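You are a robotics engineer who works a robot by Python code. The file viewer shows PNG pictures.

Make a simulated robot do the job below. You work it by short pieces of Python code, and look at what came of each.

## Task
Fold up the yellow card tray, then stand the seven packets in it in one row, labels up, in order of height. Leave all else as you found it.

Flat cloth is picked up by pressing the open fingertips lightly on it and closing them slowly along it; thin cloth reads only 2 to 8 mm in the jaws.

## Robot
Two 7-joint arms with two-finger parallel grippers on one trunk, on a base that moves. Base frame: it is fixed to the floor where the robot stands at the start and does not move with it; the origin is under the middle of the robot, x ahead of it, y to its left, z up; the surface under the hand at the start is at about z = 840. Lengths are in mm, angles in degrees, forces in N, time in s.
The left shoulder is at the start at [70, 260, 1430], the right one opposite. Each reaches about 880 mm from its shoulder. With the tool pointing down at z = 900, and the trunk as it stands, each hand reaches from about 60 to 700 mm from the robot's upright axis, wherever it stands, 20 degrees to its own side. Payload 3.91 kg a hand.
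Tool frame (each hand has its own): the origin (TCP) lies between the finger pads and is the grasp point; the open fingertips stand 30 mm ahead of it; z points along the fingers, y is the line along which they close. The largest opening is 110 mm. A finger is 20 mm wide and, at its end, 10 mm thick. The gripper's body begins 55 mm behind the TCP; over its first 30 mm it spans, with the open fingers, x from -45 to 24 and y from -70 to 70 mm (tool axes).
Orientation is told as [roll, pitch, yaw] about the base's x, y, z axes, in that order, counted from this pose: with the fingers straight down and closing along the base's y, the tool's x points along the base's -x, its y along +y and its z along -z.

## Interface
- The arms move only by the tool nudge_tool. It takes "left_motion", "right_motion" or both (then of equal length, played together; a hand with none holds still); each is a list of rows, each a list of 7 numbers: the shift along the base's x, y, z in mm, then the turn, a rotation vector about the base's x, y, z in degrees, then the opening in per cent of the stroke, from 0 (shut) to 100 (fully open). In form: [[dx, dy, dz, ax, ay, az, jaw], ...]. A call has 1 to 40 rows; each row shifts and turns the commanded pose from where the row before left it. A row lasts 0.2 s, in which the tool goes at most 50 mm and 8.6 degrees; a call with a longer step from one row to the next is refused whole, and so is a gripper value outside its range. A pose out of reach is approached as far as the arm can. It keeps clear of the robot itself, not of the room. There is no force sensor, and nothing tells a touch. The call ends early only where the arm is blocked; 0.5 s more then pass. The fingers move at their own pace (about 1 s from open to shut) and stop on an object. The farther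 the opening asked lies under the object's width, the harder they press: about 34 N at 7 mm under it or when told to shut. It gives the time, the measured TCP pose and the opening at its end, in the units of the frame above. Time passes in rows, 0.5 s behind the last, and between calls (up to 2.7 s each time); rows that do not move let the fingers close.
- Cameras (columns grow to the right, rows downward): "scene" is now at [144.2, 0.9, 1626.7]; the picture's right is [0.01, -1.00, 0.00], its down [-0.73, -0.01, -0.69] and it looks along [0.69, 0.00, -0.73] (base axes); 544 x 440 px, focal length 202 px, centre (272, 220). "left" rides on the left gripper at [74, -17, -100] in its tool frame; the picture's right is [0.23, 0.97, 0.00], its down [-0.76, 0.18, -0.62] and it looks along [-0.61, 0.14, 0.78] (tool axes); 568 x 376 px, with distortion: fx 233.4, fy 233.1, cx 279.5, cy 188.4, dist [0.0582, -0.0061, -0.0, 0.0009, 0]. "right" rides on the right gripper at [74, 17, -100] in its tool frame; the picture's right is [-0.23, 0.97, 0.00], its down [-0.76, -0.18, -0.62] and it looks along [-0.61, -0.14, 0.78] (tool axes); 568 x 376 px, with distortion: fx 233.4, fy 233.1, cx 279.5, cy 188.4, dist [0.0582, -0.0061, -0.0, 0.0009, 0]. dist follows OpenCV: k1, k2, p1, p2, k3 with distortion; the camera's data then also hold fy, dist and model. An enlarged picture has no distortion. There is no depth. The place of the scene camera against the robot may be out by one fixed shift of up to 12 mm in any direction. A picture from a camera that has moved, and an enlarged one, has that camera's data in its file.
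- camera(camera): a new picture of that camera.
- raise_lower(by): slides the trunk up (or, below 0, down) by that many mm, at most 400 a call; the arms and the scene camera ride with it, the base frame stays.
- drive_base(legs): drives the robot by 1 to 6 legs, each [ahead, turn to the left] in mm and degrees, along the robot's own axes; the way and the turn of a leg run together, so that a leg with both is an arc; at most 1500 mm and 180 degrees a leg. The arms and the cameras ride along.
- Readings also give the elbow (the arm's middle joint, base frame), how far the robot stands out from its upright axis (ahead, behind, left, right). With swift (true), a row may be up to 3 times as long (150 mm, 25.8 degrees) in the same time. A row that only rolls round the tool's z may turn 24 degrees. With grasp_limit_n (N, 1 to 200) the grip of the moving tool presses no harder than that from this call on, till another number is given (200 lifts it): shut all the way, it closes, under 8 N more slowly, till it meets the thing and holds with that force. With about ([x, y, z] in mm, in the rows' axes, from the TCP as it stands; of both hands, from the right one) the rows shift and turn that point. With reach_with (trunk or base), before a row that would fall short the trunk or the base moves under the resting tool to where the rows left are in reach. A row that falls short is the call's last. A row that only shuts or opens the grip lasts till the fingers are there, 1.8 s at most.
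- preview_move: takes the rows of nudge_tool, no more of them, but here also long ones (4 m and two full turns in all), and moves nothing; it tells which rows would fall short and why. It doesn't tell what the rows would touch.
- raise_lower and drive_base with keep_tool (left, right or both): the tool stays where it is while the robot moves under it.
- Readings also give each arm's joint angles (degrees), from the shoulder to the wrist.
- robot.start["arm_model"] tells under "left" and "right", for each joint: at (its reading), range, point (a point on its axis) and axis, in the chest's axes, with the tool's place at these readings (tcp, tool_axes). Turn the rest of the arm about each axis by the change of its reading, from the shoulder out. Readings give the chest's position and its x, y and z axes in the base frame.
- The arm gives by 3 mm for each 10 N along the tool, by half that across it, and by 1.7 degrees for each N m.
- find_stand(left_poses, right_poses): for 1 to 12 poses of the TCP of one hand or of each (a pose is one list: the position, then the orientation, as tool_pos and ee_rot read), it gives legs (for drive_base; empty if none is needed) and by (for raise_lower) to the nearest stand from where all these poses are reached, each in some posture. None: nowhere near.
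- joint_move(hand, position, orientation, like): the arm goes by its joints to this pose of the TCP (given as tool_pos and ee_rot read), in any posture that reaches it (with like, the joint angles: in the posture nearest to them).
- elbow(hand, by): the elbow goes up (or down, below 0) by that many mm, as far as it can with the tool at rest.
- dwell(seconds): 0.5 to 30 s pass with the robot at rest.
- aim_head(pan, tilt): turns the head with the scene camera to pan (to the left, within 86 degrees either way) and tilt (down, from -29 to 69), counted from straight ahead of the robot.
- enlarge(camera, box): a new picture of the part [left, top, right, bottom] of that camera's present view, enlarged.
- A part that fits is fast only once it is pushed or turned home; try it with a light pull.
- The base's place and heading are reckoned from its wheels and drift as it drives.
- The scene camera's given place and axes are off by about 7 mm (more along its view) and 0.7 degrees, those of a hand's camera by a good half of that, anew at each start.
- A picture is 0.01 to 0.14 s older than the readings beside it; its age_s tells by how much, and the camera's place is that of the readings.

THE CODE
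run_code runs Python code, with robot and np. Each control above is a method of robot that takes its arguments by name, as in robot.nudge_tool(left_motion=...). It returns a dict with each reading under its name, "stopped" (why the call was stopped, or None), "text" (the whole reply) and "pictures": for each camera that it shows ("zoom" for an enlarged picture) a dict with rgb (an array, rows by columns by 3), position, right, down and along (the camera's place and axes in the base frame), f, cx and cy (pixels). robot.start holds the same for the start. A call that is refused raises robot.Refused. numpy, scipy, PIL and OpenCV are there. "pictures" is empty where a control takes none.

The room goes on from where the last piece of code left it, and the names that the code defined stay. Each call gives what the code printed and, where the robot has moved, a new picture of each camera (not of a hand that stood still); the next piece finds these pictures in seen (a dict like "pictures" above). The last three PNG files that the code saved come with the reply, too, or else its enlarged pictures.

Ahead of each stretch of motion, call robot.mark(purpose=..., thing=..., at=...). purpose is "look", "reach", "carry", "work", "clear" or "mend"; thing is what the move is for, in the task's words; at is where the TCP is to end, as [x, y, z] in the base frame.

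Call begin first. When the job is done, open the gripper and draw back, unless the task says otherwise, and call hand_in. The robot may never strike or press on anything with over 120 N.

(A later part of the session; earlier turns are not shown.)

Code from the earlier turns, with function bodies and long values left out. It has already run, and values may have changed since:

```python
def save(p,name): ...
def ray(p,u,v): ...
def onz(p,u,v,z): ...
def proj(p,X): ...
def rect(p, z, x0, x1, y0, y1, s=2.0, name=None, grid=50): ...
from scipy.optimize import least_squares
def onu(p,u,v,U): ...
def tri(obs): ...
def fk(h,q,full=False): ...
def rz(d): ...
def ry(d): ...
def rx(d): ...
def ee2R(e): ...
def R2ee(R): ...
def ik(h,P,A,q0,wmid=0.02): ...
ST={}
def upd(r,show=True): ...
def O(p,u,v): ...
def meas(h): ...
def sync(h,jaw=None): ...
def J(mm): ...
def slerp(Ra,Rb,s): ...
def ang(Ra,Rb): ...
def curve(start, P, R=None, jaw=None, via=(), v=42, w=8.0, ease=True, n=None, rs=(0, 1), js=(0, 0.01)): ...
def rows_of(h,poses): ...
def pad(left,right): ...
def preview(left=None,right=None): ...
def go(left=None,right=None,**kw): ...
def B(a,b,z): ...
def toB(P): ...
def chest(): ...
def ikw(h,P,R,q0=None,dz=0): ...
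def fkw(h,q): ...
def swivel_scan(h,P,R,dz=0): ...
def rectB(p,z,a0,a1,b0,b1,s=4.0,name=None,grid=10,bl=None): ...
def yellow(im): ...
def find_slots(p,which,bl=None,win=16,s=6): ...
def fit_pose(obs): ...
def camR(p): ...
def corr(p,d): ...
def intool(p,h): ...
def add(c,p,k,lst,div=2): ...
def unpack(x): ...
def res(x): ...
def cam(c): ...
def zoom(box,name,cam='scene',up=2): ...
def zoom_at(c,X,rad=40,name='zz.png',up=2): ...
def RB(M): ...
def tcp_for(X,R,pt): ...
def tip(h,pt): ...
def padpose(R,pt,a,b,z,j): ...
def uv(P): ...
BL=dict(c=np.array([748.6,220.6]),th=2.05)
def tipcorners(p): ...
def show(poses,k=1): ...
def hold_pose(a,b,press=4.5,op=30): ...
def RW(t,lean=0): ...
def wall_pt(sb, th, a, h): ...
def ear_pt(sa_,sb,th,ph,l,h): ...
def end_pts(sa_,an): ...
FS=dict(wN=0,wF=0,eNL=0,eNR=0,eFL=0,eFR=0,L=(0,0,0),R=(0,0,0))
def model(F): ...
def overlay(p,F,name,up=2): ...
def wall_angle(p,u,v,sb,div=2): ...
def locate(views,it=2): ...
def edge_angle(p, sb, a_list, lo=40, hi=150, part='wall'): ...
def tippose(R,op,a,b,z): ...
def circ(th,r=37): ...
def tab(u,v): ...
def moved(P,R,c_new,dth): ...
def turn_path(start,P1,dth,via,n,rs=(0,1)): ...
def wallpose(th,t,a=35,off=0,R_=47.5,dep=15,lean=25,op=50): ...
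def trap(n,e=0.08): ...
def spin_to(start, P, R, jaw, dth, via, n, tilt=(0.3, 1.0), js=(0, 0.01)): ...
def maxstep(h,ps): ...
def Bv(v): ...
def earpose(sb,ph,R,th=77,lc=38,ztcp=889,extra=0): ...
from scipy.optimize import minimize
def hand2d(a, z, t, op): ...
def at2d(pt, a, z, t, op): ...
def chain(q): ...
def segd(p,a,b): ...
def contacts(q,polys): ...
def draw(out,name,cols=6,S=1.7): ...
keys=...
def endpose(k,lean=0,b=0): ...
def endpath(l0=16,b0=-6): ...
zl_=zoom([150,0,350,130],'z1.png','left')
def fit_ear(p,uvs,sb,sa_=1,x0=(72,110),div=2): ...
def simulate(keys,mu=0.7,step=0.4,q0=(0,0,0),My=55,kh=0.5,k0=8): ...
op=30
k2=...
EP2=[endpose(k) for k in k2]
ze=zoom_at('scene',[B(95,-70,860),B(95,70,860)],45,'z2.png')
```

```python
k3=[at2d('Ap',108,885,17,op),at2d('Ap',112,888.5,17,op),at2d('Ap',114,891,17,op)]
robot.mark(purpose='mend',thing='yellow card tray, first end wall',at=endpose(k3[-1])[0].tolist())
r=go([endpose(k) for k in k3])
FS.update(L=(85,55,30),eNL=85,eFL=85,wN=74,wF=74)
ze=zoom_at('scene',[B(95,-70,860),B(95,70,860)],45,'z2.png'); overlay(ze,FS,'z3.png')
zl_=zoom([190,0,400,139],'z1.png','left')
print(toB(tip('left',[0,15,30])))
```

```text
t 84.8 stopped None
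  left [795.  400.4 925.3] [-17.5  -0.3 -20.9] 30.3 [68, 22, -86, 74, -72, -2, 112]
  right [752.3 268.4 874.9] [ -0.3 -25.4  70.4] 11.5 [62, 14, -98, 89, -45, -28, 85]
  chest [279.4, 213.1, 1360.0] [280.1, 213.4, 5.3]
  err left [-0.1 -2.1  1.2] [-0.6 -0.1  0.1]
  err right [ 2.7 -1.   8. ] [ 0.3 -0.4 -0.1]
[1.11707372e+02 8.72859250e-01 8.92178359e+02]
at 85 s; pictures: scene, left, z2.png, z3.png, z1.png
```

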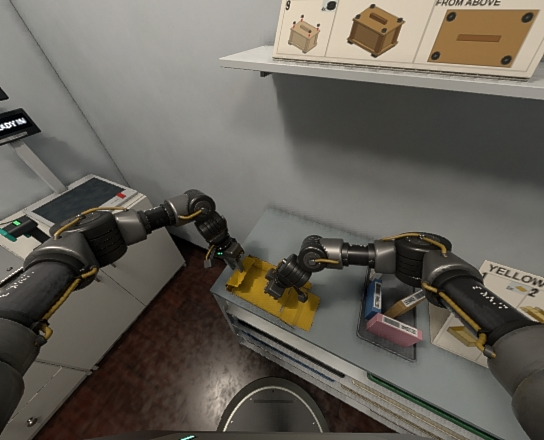

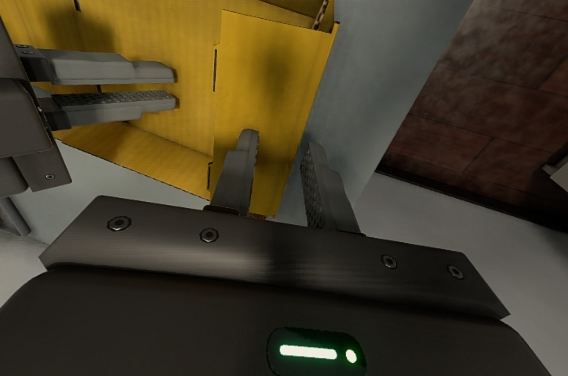

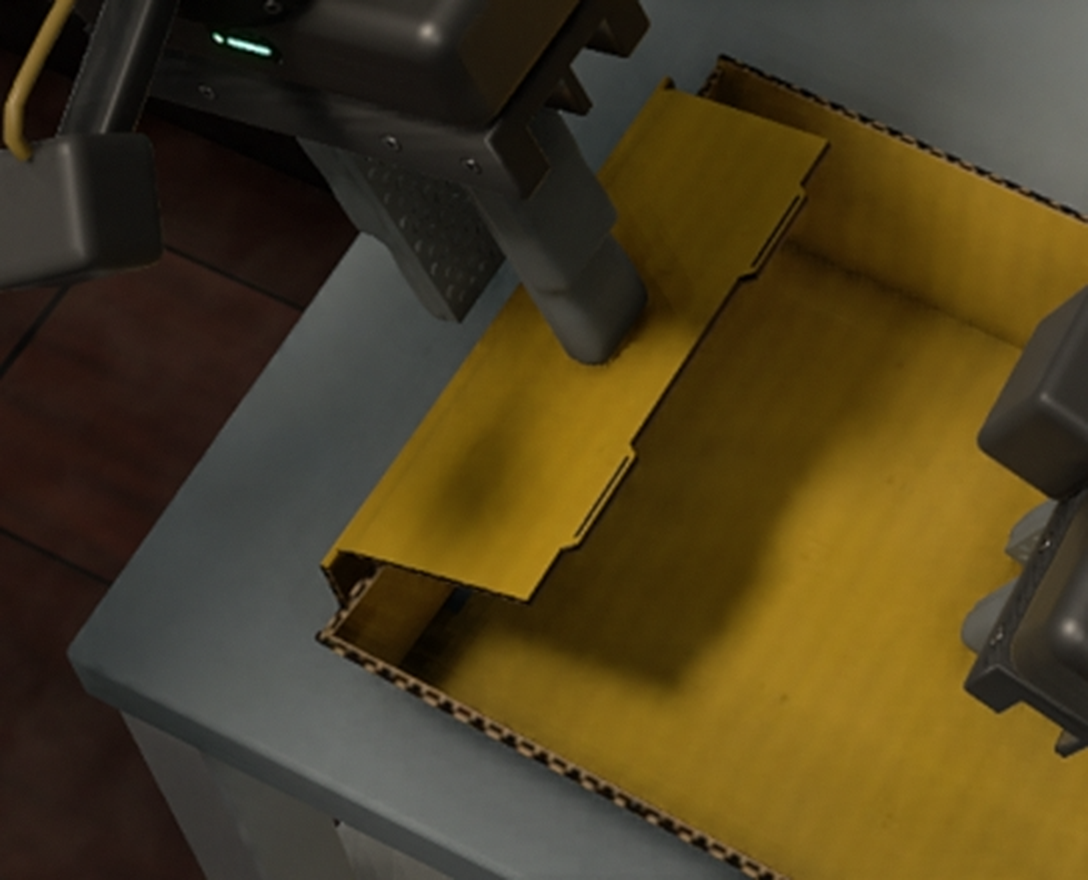

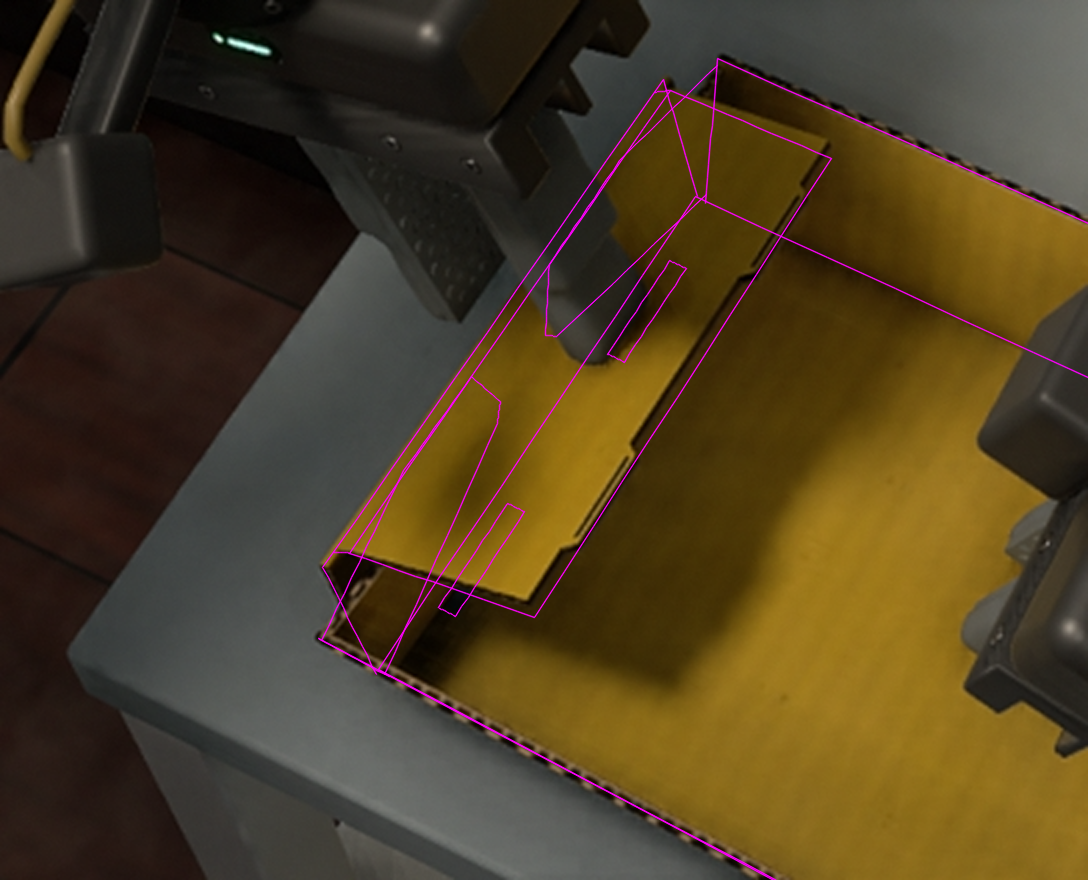

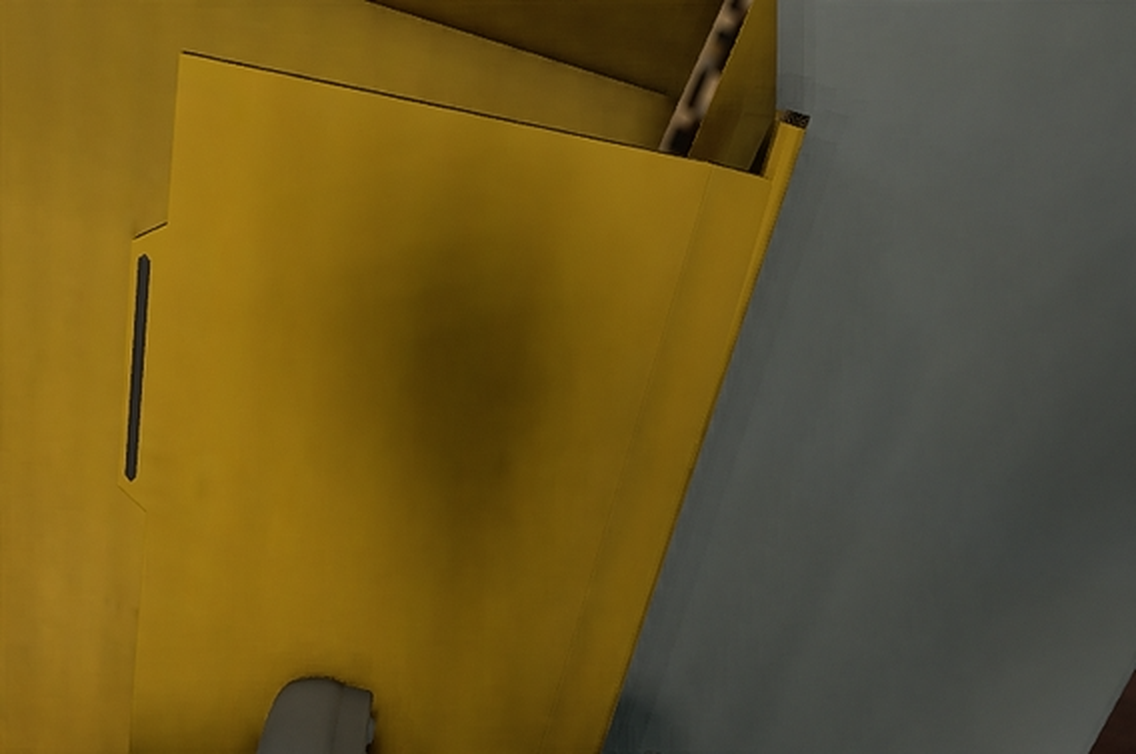

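```python
zn=zoom_at('scene',[B(98,-55,870)],22,'z2.png'); zf=zoom_at('scene',[B(98,60,875)],22,'z3.png')
zl2=zoom([290,0,360,46],'z1.png','left')
def fit_ear_lines(obs,sb,x0=(74,98)):
    # obs: (pic, which edge, u, v)
    E={'top':((0,45.3),(37.2,42.9)),'bot':((0,3),(57.5,3)),'root':((0,0),(0,45.3))}
    def f(x):
        r=[]
        for p,e,u,v in obs:
            a,b=[proj(p,B(*ear_pt(1,sb,x[0],x[1],*w))) for w in E[e]]; d=(b-a)/np.linalg.norm(b-a); q=np.array([u,v])/2-a
            r.append(d[0]*q[1]-d[1]*q[0])
        return r
    r=least_squares(f,x0); return r.x.round(1),np.round(r.fun,1)
print(fit_ear_lines([(zl_,'top',738,0),(zl_,'top',680,152),(ze,'top',326,637),(ze,'top',375,577),(ze,'bot',455,597),(ze,'bot',410,655)],-1))
for ph in(85,95,105):
    print(ph,[ (proj(zl_,B(*ear_pt(1,-1,74,ph,l,h)))*2).round() for l,h in((0,45.3),(10,44.7),(20,44))],[ (proj(ze,B(*ear_pt(1,-1,74,ph,l,h)))*2).round() for l,h in((0,45.3),(20,44),(0,3),(25,3))])
```

```text
(array([87.2, 98.6]), array([-1.2, -3.2,  6.2,  4. ,  2.1,  3.8]))
85 [array([748., -70.]), array([716.,  69.]), array([685., 199.])] [array([321., 640.]), array([366., 548.]), array([384., 674.]), array([434., 563.])]
95 [array([748., -70.]), array([697.,  64.]), array([650., 187.])] [array([321., 640.]), array([379., 555.]), array([384., 674.]), array([450., 572.])]
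105 [array([748., -70.]), array([680.,  54.]), array([617., 169.])] [array([321., 640.]), array([391., 564.]), array([384., 674.]), array([465., 583.])]
at 85 s; pictures: z2.png, z3.png, z1.png
```

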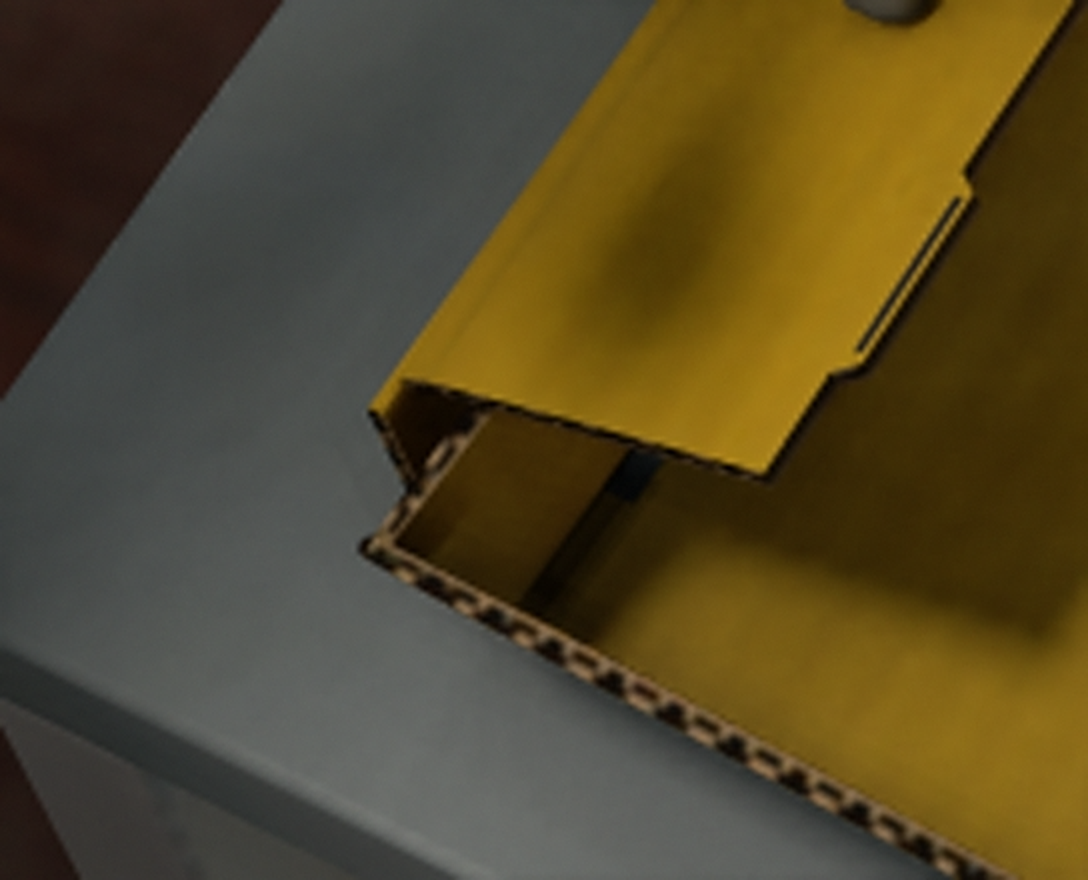

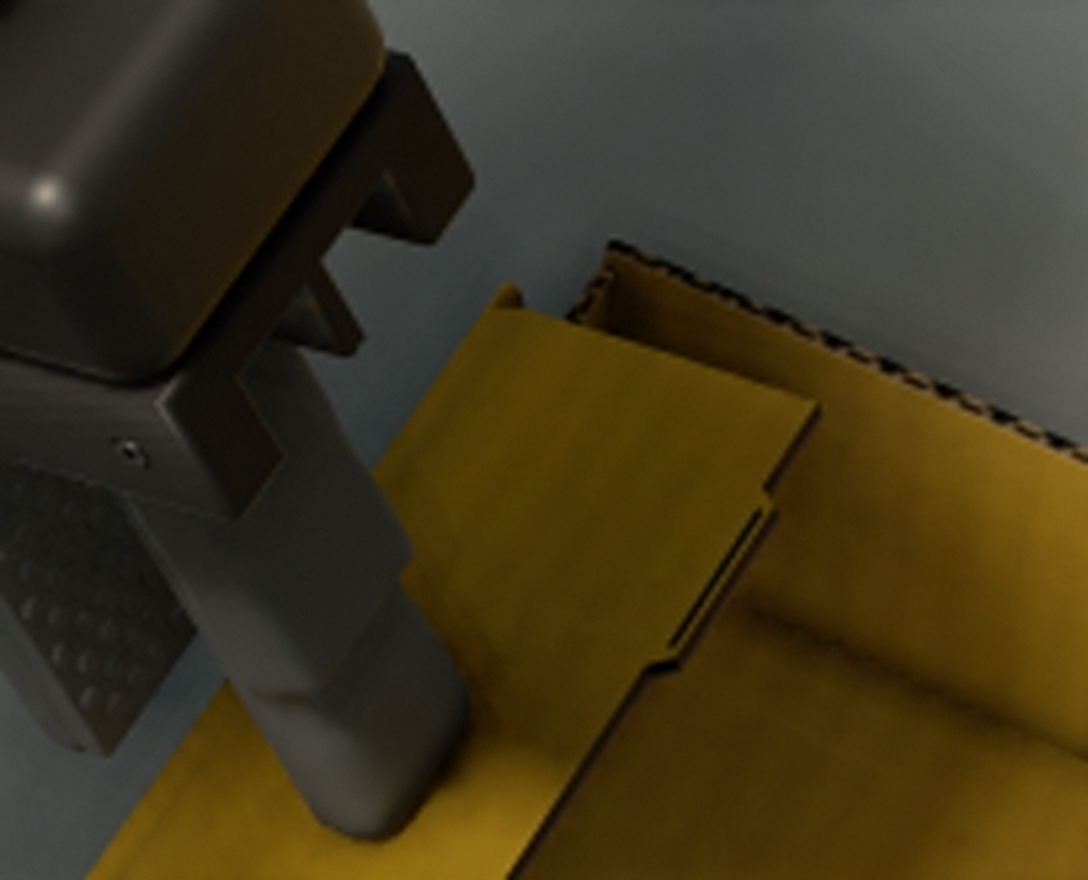

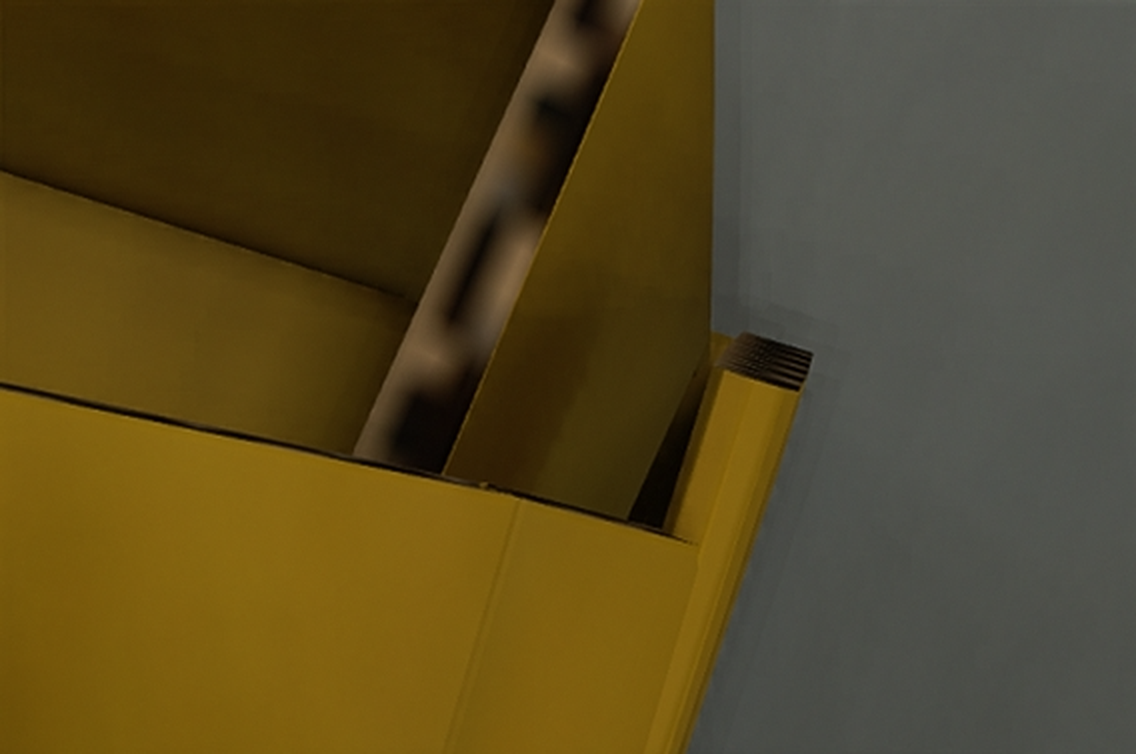

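```python
k4=[at2d('Ap',111.7,892.2,17.5,30),at2d('Bp',80,896,14,30),at2d('Bp',79.5,890,10,30),at2d('Bp',80.3,884,6,30),at2d('Bp',82,878,3,30),at2d('Bp',83,872,0,23),at2d('Bp',86,866,0,19),at2d('Bp',90,861,0,14.5),at2d('Bp',94.5,858,0,9)]
for mu in(0.4,0.7,1.1):
    out=simulate(k4,mu,q0=(85,52,27)); print(mu,[o[1].round().astype(int).tolist() for o in out])
    if mu==0.7: draw(out,'r1.png',4,1.5)
```

```text
0.4 [[87, 60, 29], [86, 71, 34], [81, 78, 43], [79, 83, 50], [87, 82, 65], [88, 90, 68], [88, 95, 74], [90, 94, 85]]
0.7 [[87, 60, 29], [88, 70, 34], [83, 81, 39], [79, 86, 47], [87, 82, 64], [88, 94, 64], [89, 100, 69], [90, 99, 80]]
1.1 [[87, 60, 29], [88, 70, 34], [88, 81, 38], [89, 92, 42], [87, 97, 48], [88, 105, 52], [89, 109, 59], [90, 108, 70]]
at 85 s; pictures: r1.png
```

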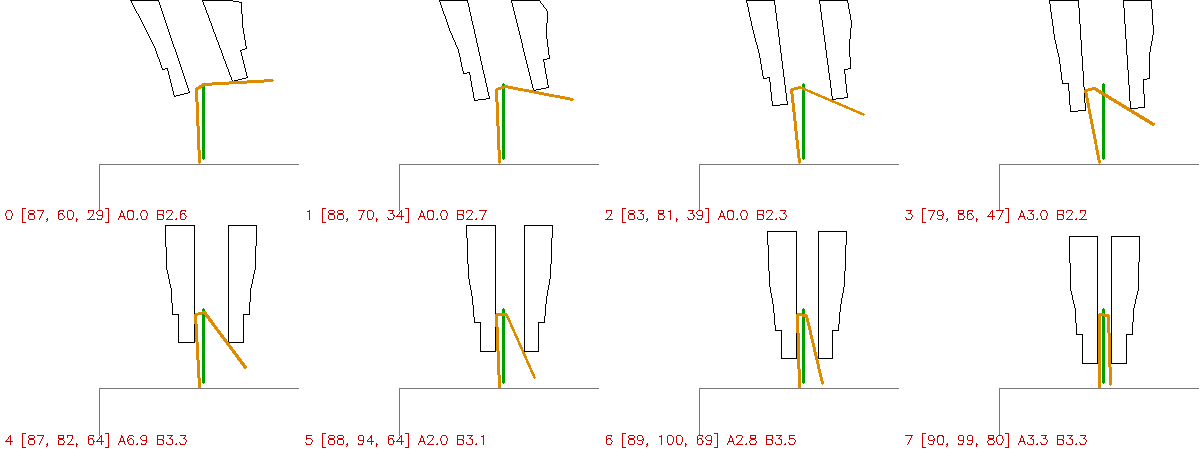

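```python
offs=np.array([1.5,-1,0,0])
EP4=[endpose(k+offs) for k in k4]
robot.mark(purpose='work',thing='yellow card tray, first inner wall',at=EP4[-1][0].tolist())
r=go(EP4[1:6])
FS.update(L=(87,82,62),eNL=90,eFL=90,wN=80,wF=80)
ze=zoom_at('scene',[B(95,-70,860),B(95,70,860)],45,'z2.png'); overlay(ze,FS,'z3.png')
zl_=zoom([190,0,400,139],'z1.png','left')
print(toB(tip('left',[0,ST['left_opening']/2,30])))
```

```text
t 86.4 stopped None
  left [788.4 384.8 922.4] [ -1.8  -0.6 -21.1] 24.0 [73, 16, -97, 79, -74, -12, 126]
  right [751.6 269.8 874.1] [ -0.9 -25.7  70.4] 11.1 [62, 14, -98, 88, -44, -28, 84]
  chest [273.5, 212.7, 1359.4] [280.1, 213.4, 5.3]
  err left [-2.2 -6.1 21.4] [-1.9  0.1 -0.1]
  err right [2.  0.4 7.2] [ 0.4 -1.  -0.3]
[1.00544598e+02 4.74800033e-01 8.92039539e+02]
at 86 s; pictures: scene, left, z2.png, z3.png, z1.png
```

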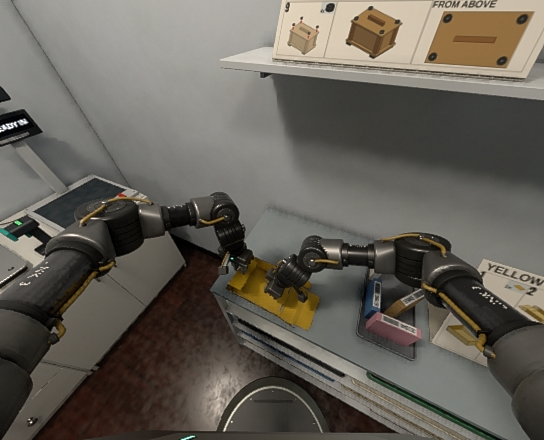

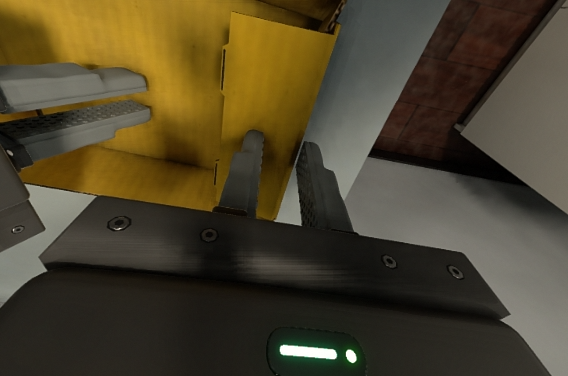

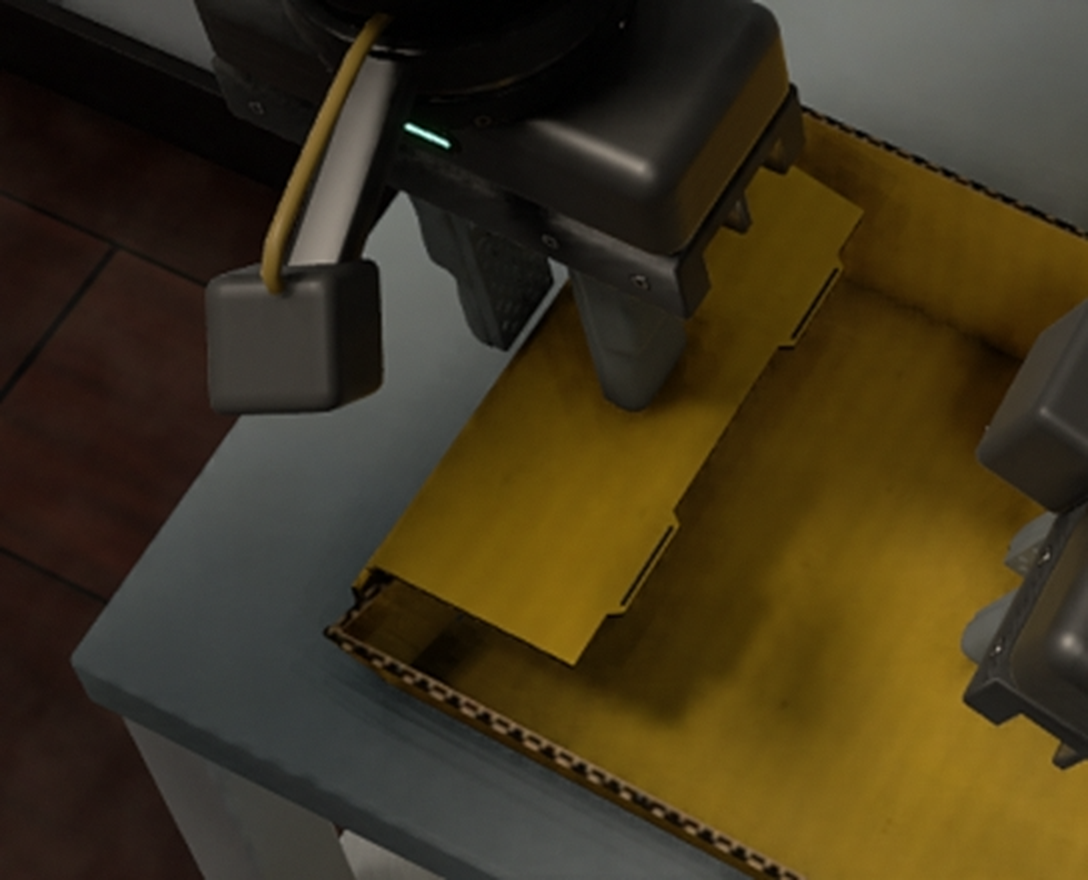

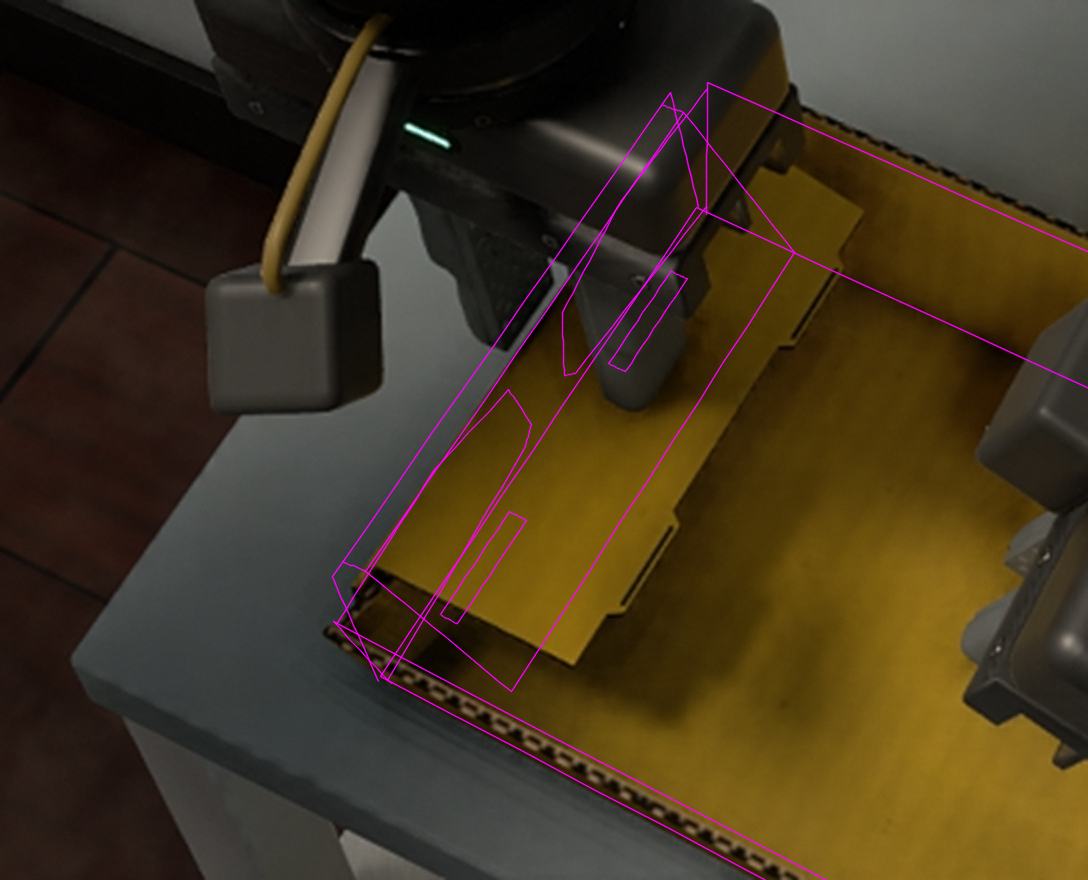

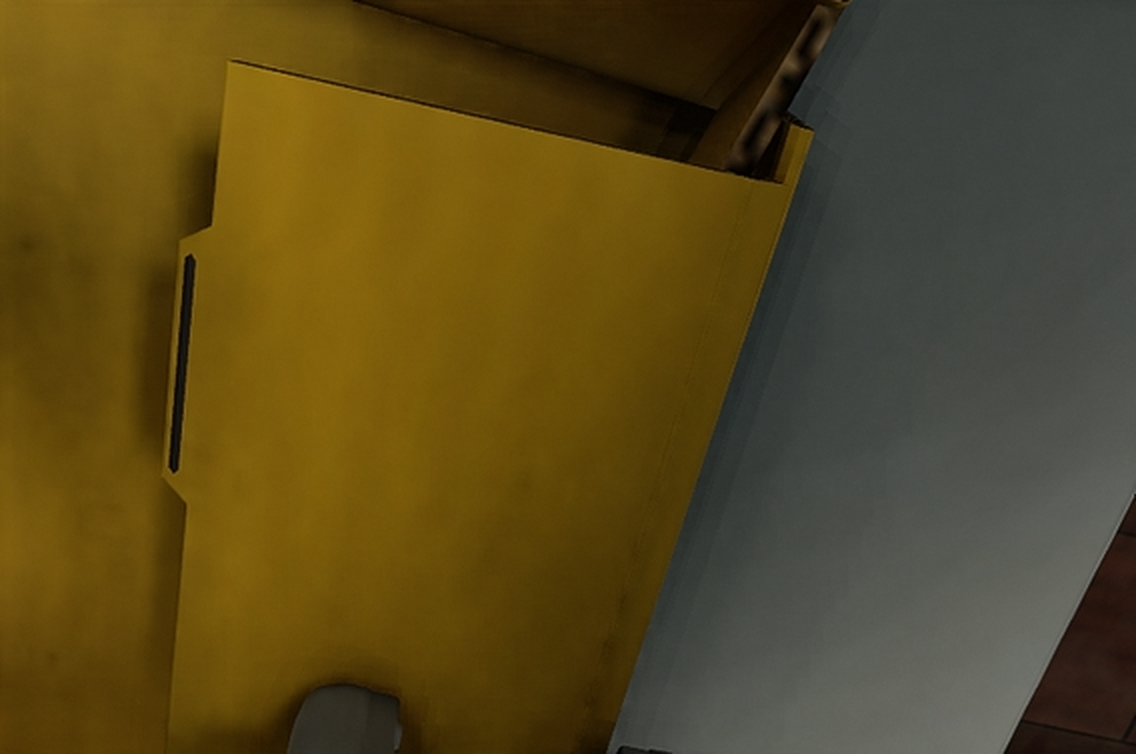

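```python
k5=[at2d('Ap',109,882,2,23),at2d('Ap',111,892,7,30),at2d('Ap',111,891,15,37),at2d('Ap',109.5,887,23,44),at2d('Ap',107,884,31,44)]
robot.mark(purpose='mend',thing='yellow card tray, first end wall',at=endpose(k5[-1])[0].tolist())
r=go([endpose(k) for k in k5])
locate([('right',[(-1,1),(-1,-1)])],it=1) 
FS.update(L=(87,45,22),eNL=89,eFL=89,wN=74,wF=74)
ze=zoom_at('scene',[B(95,-70,860),B(95,70,860)],45,'z2.png'); overlay(ze,FS,'z3.png')
zl_=zoom([170,0,380,139],'z1.png','left')
print(toB(tip('left',[0,ST['left_opening']/2,30])))
```

```text
t 87.9 stopped None
  left [793.4 399.3 919.8] [-31.6   0.1 -20.9] 43.9 [68, 24, -90, 67, -65, 16, 105]
  right [752.  270.  874.1] [ -0.3 -25.2  70.4] 11.1 [62, 14, -98, 89, -45, -28, 85]
  chest [278.1, 214.0, 1360.6] [280.1, 213.4, 5.3]
  err left [ 0.1  1.3 -1.2] [-0.5  0.3  0.1]
  err right [2.4 0.6 7.2] [ 0.1 -0.3 -0.1]
[ 1.07797881e+02 -4.60731063e-01  8.82746758e+02]
at 88 s; pictures: scene, left, z2.png, z3.png, z1.png
```

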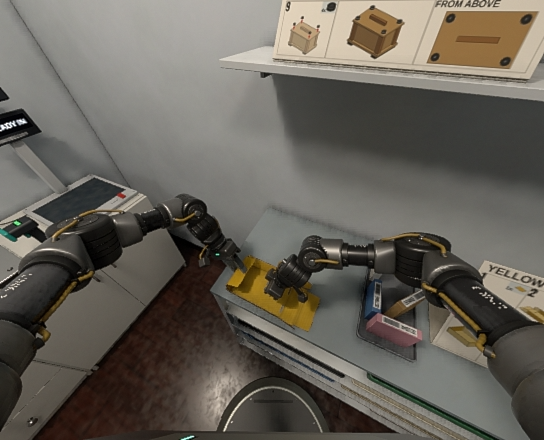

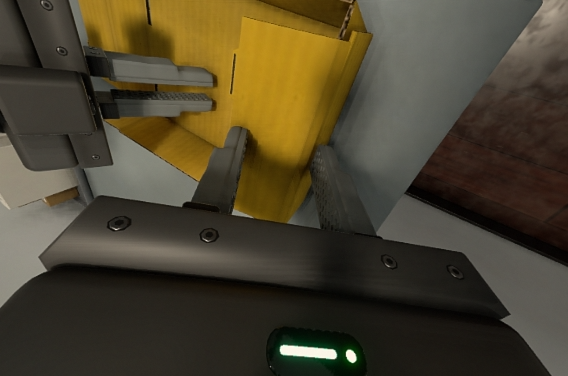

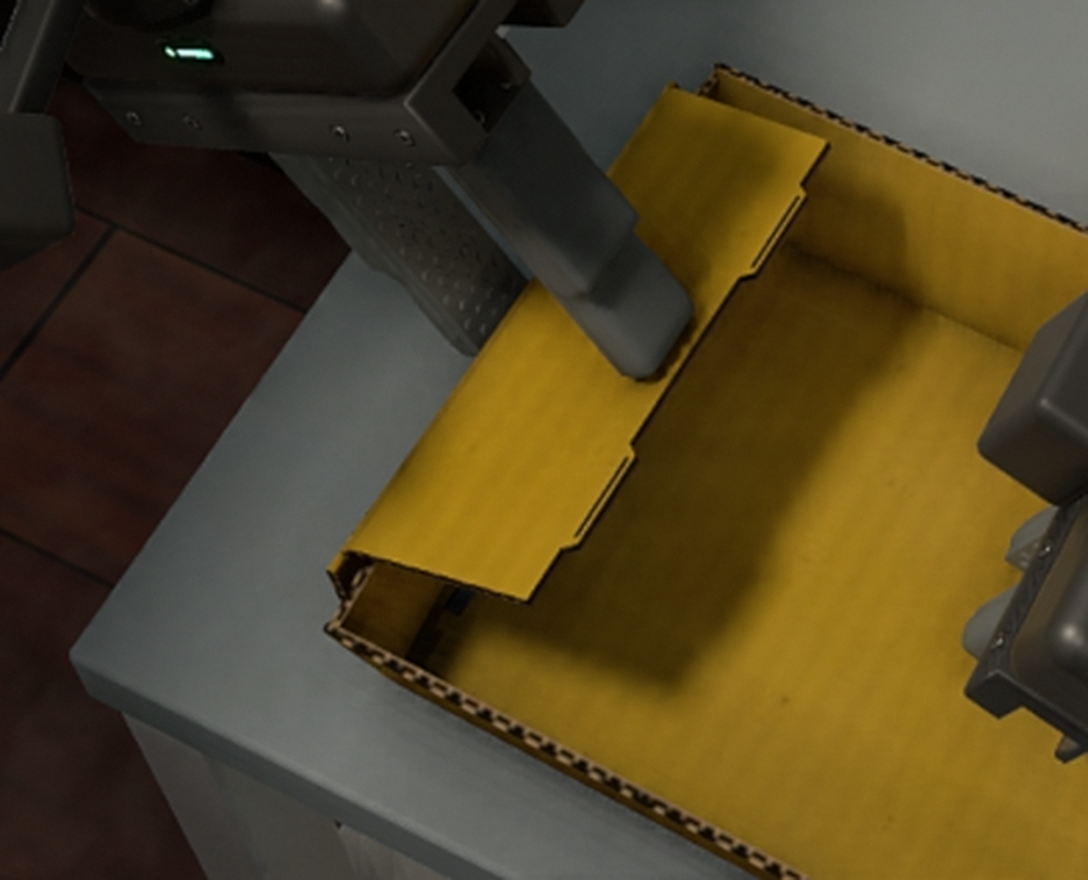

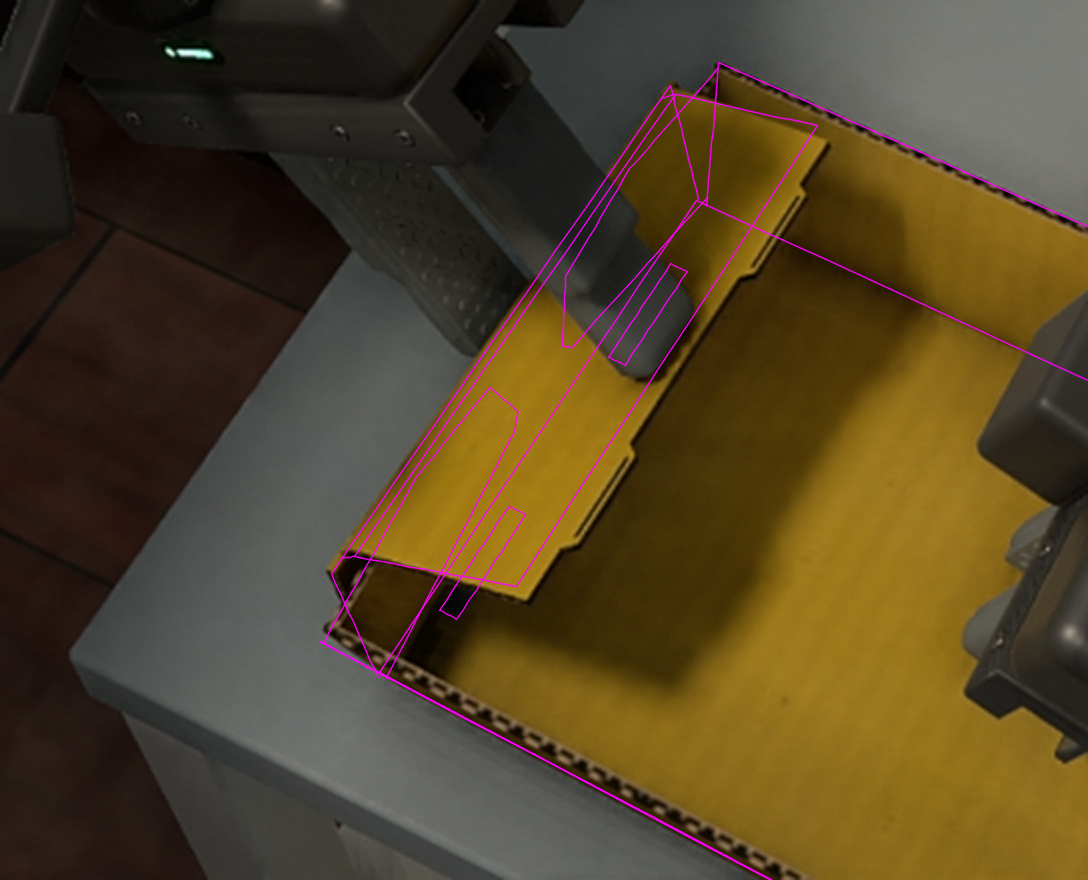

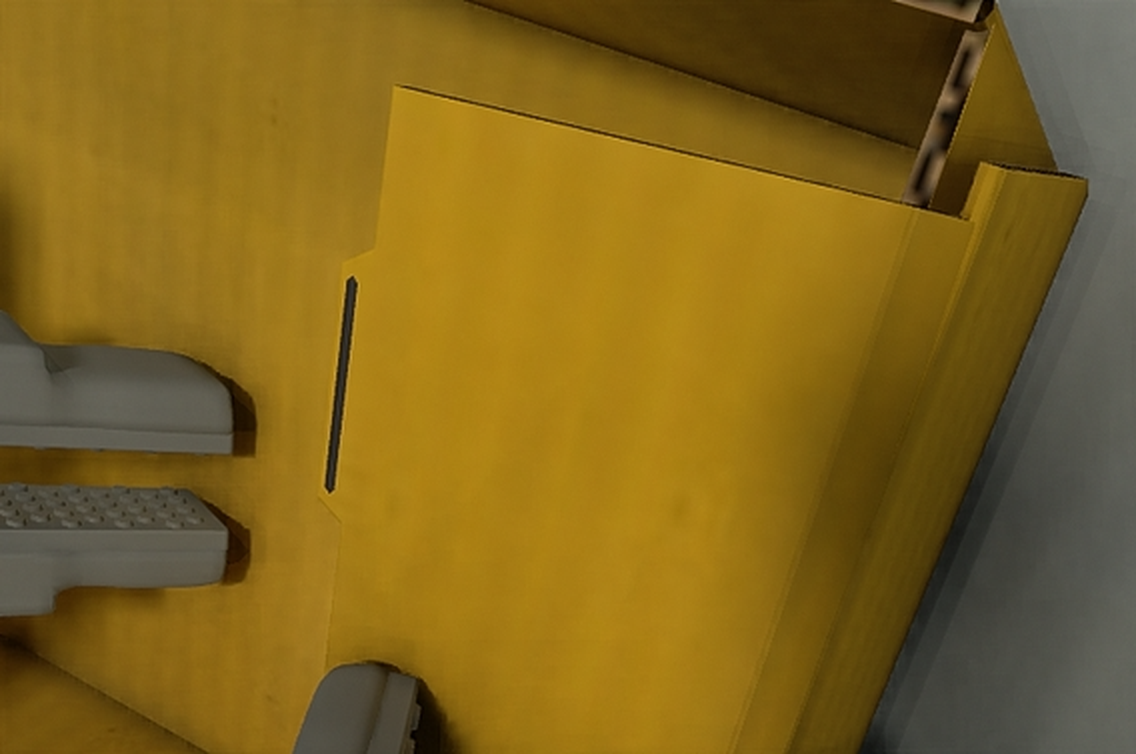

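```python
for k,o in dict(tipN=[O(zl_,397,88),O(ze,529,600)],outN=[O(zl_,992,166),O(ze,331,571)],H2N=[O(zl_,909,208),O(ze,356,552)],wallN=[O(zl_,985,15),O(ze,329,627)]).items():
    X,e=tri(o); print(k,toB(X).round(1),e)
print(wall_angle(ze,600,770,-1),wall_angle(ze,900,145,1),wall_angle(zl_,940,8,-1))
for ph in(85,90,95):
    print(ph,[ (proj(zl_,B(*ear_pt(1,-1,79,ph,l,h)))*2).round() for l,h in((0,45.3),(14,44.4))])
pr0=cam('right'); FS.update(L=(87,48,30),wN=79,wF=76); overlay(pr0,FS,'z1.png'); overlay(zl_,FS,'z2.png')
```

```text
tipN [ 58.5 -59.2 906.7] [0.4, 0.4]
outN [106.6 -66.3 887.3] [0.4, 0.4]
H2N [102.3 -61.9 892. ] [0.4, 0.4]
wallN [100.8 -75.9 884.8] [0.5, 0.5]
(np.float64(77.9), 32) (np.float64(74.8), 50) (np.float64(78.7), 98)
85 [array([957.,  24.]), array([901., 216.])]
90 [array([957.,  24.]), array([888., 212.])]
95 [array([957.,  24.]), array([876., 208.])]
at 88 s; pictures: z1.png, z2.png
```

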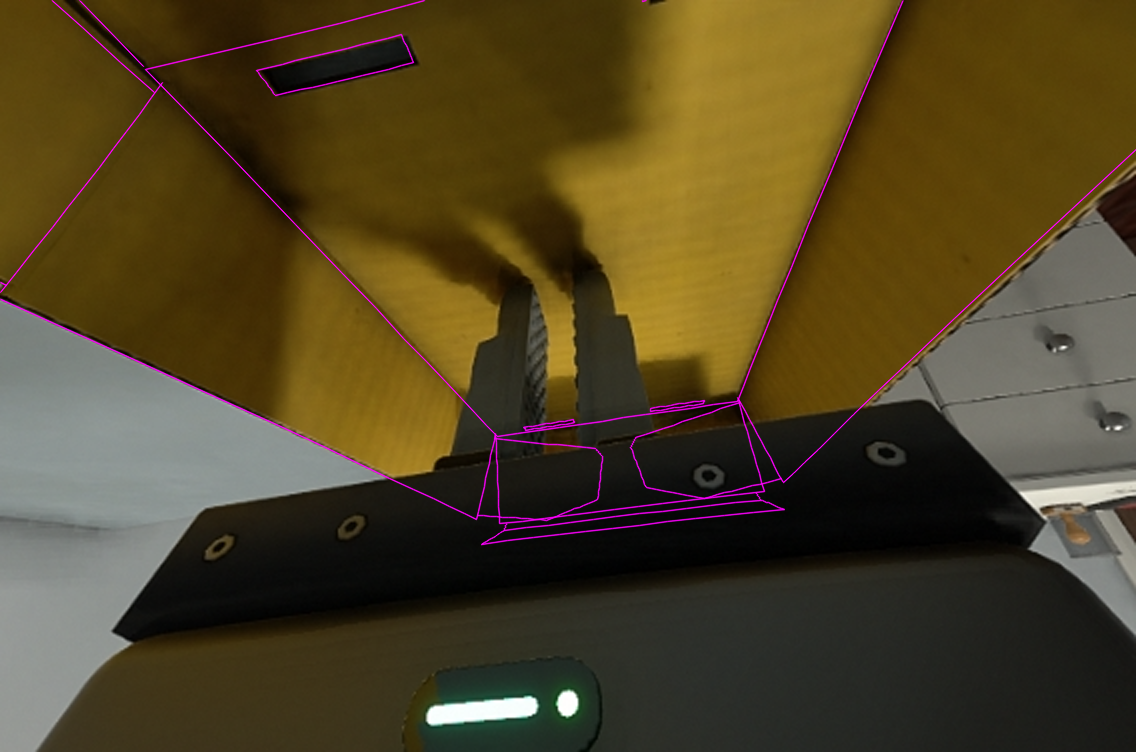

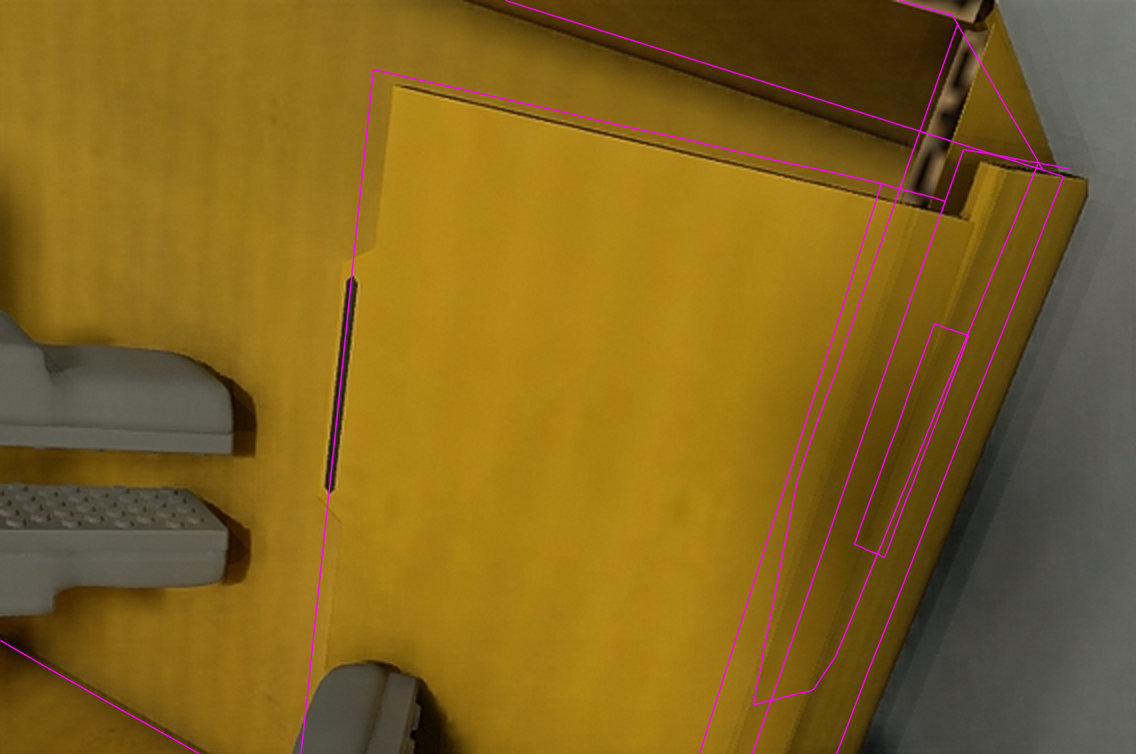

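```python
BL['c']=B(1.3,0,0)[:2]
sync('left',J(44))
steps=[(27,40.7,881),(22,37.5,879.5),(17,34.3,878),(12.5,31.1,876),(8,27.9,873.5),(4,24.7,870.5),(1,21.5,867.5),(0,18.3,864.5),(0,15.1,862),(0,11.9,860)]
EP6=[endpose(at2d('Ap',105.6,z,t,o)) for t,o,z in steps]
robot.mark(purpose='work',thing='yellow card tray, first inner wall',at=EP6[-1][0].tolist())
r=go(EP6[:4])
FS.update(L=(88,60,50))
ze=zoom_at('scene',[B(95,-70,860),B(95,70,860)],45,'z2.png')
zl_=zoom([190,0,400,139],'z1.png','left')
o_=ST['left_opening']/2; print(toB(tip('left',[0,o_,30])),toB(tip('left',[0,-o_,30])))
```

```text
t 89.3 stopped None
  left [792.7 390.9 913.1] [-12.4  -0.2 -21.1] 32.1 [70, 20, -94, 76, -69, -4, 117]
  right [752.  269.9 874.1] [ -0.4 -25.4  70.3] 11.1 [62, 14, -98, 89, -45, -28, 85]
  chest [276.9, 212.9, 1361.5] [280.1, 213.4, 5.3]
  err left [ 1.3 -2.1  4.4] [ 0.  -0.2 -0.1]
  err right [2.4 0.5 7.2] [ 0.3 -0.5 -0.2]
[104.66255306   2.09633987 880.35352915] [ 73.31146267   2.01756073 887.24649116]
at 89 s; pictures: scene, left, z2.png, z1.png
```

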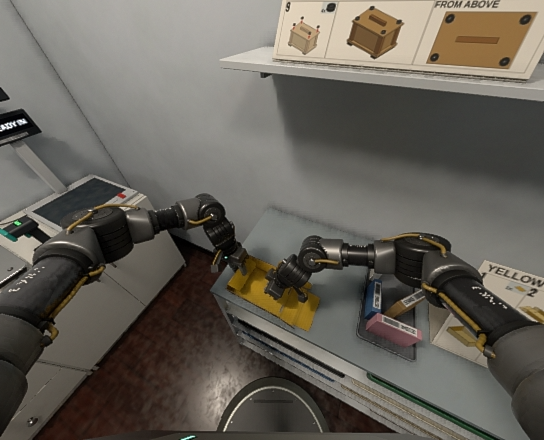

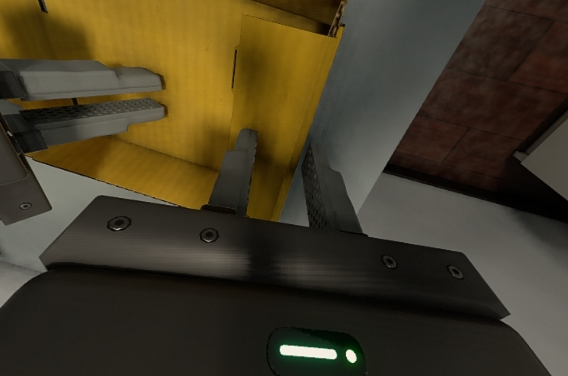

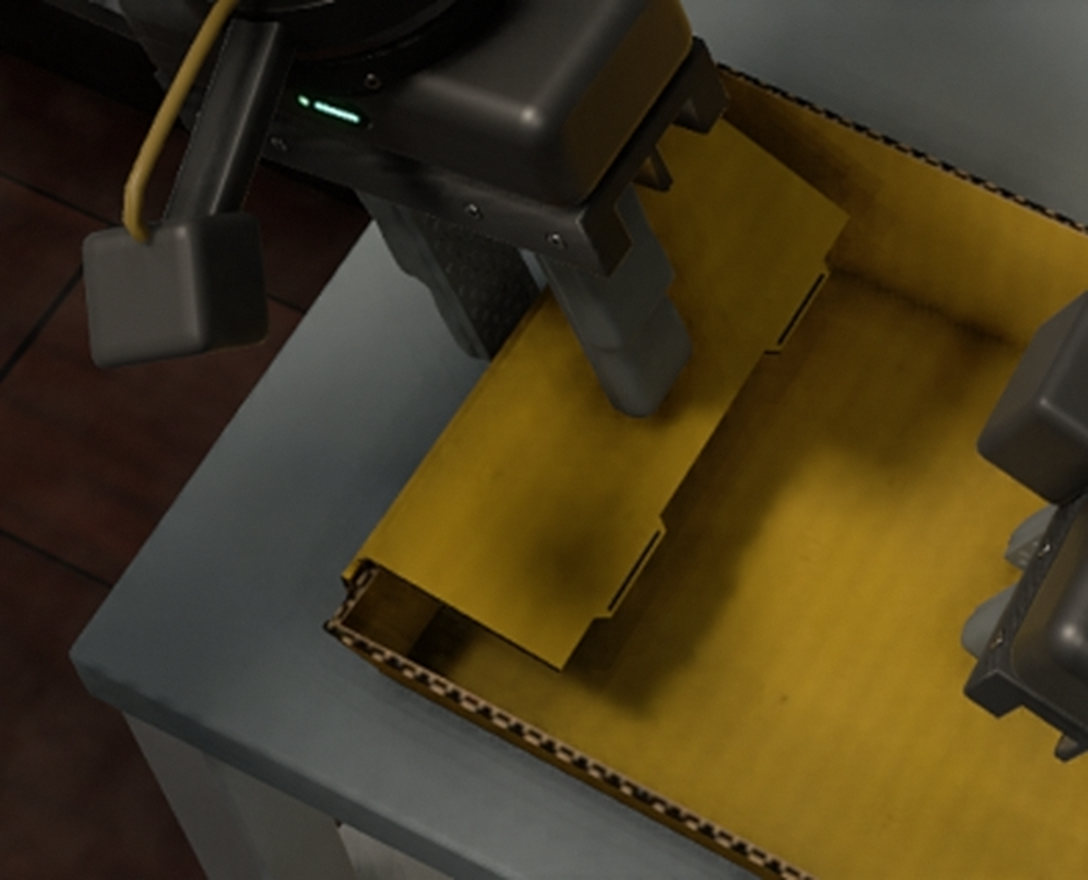

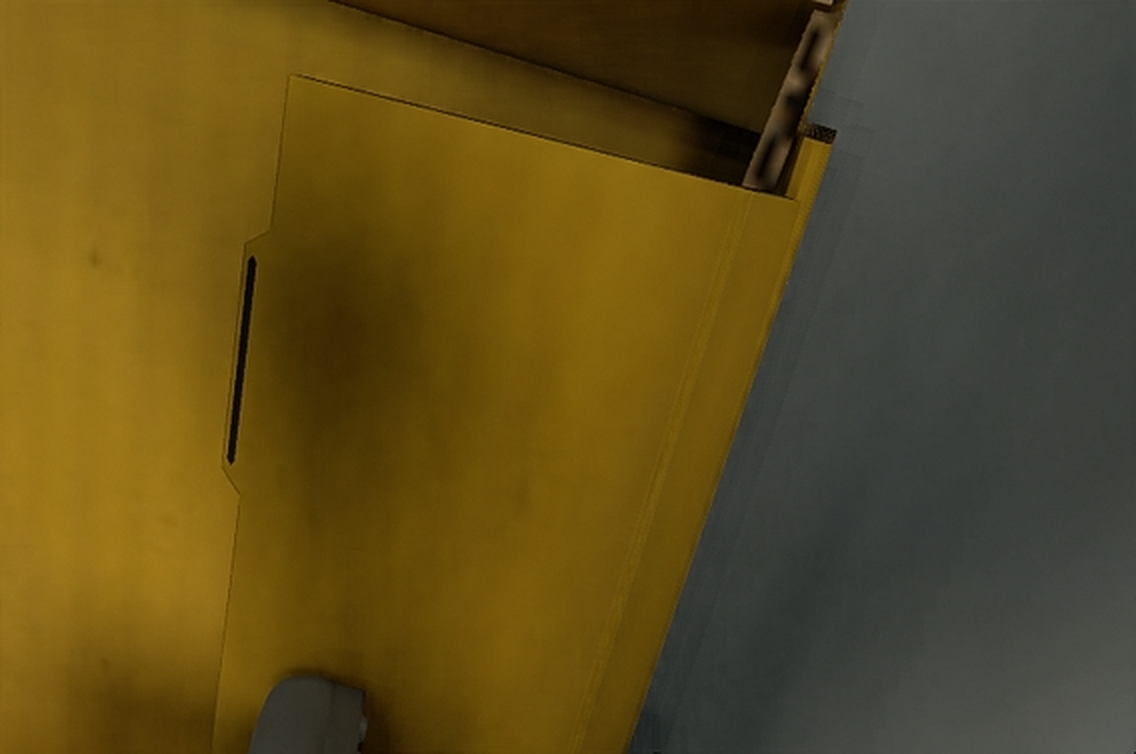

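```python
EP6=[endpose(at2d('Ap',107.6,z,t,o)) for t,o,z in steps]
r=go(EP6[4:6])
ze=zoom_at('scene',[B(95,-70,860),B(95,70,860)],45,'z2.png')
zl_=zoom([190,0,400,139],'z1.png','left')
o_=ST['left_opening']/2; print(toB(tip('left',[0,o_,30])),toB(tip('left',[0,-o_,30])))
```

```text
t 90.1 stopped None
  left [790.2 390.2 911.8] [ -4.3  -0.3 -21. ] 26.1 [72, 17, -96, 77, -72, -11, 122]
  right [751.8 269.9 874.1] [ -0.5 -25.5  70.4] 11.1 [62, 14, -99, 88, -45, -28, 84]
  chest [276.9, 213.5, 1361.1] [280.1, 213.4, 5.3]
  err left [-1.4 -3.2 10.5] [-0.4 -0.2 -0. ]
  err right [2.2 0.5 7.2] [ 0.3 -0.6 -0.2]
[1.04643714e+02 4.45837911e-02 8.80906397e+02] [7.86171824e+01 3.43372991e-02 8.82863315e+02]
at 91 s; pictures: scene, left, z2.png, z1.png
```

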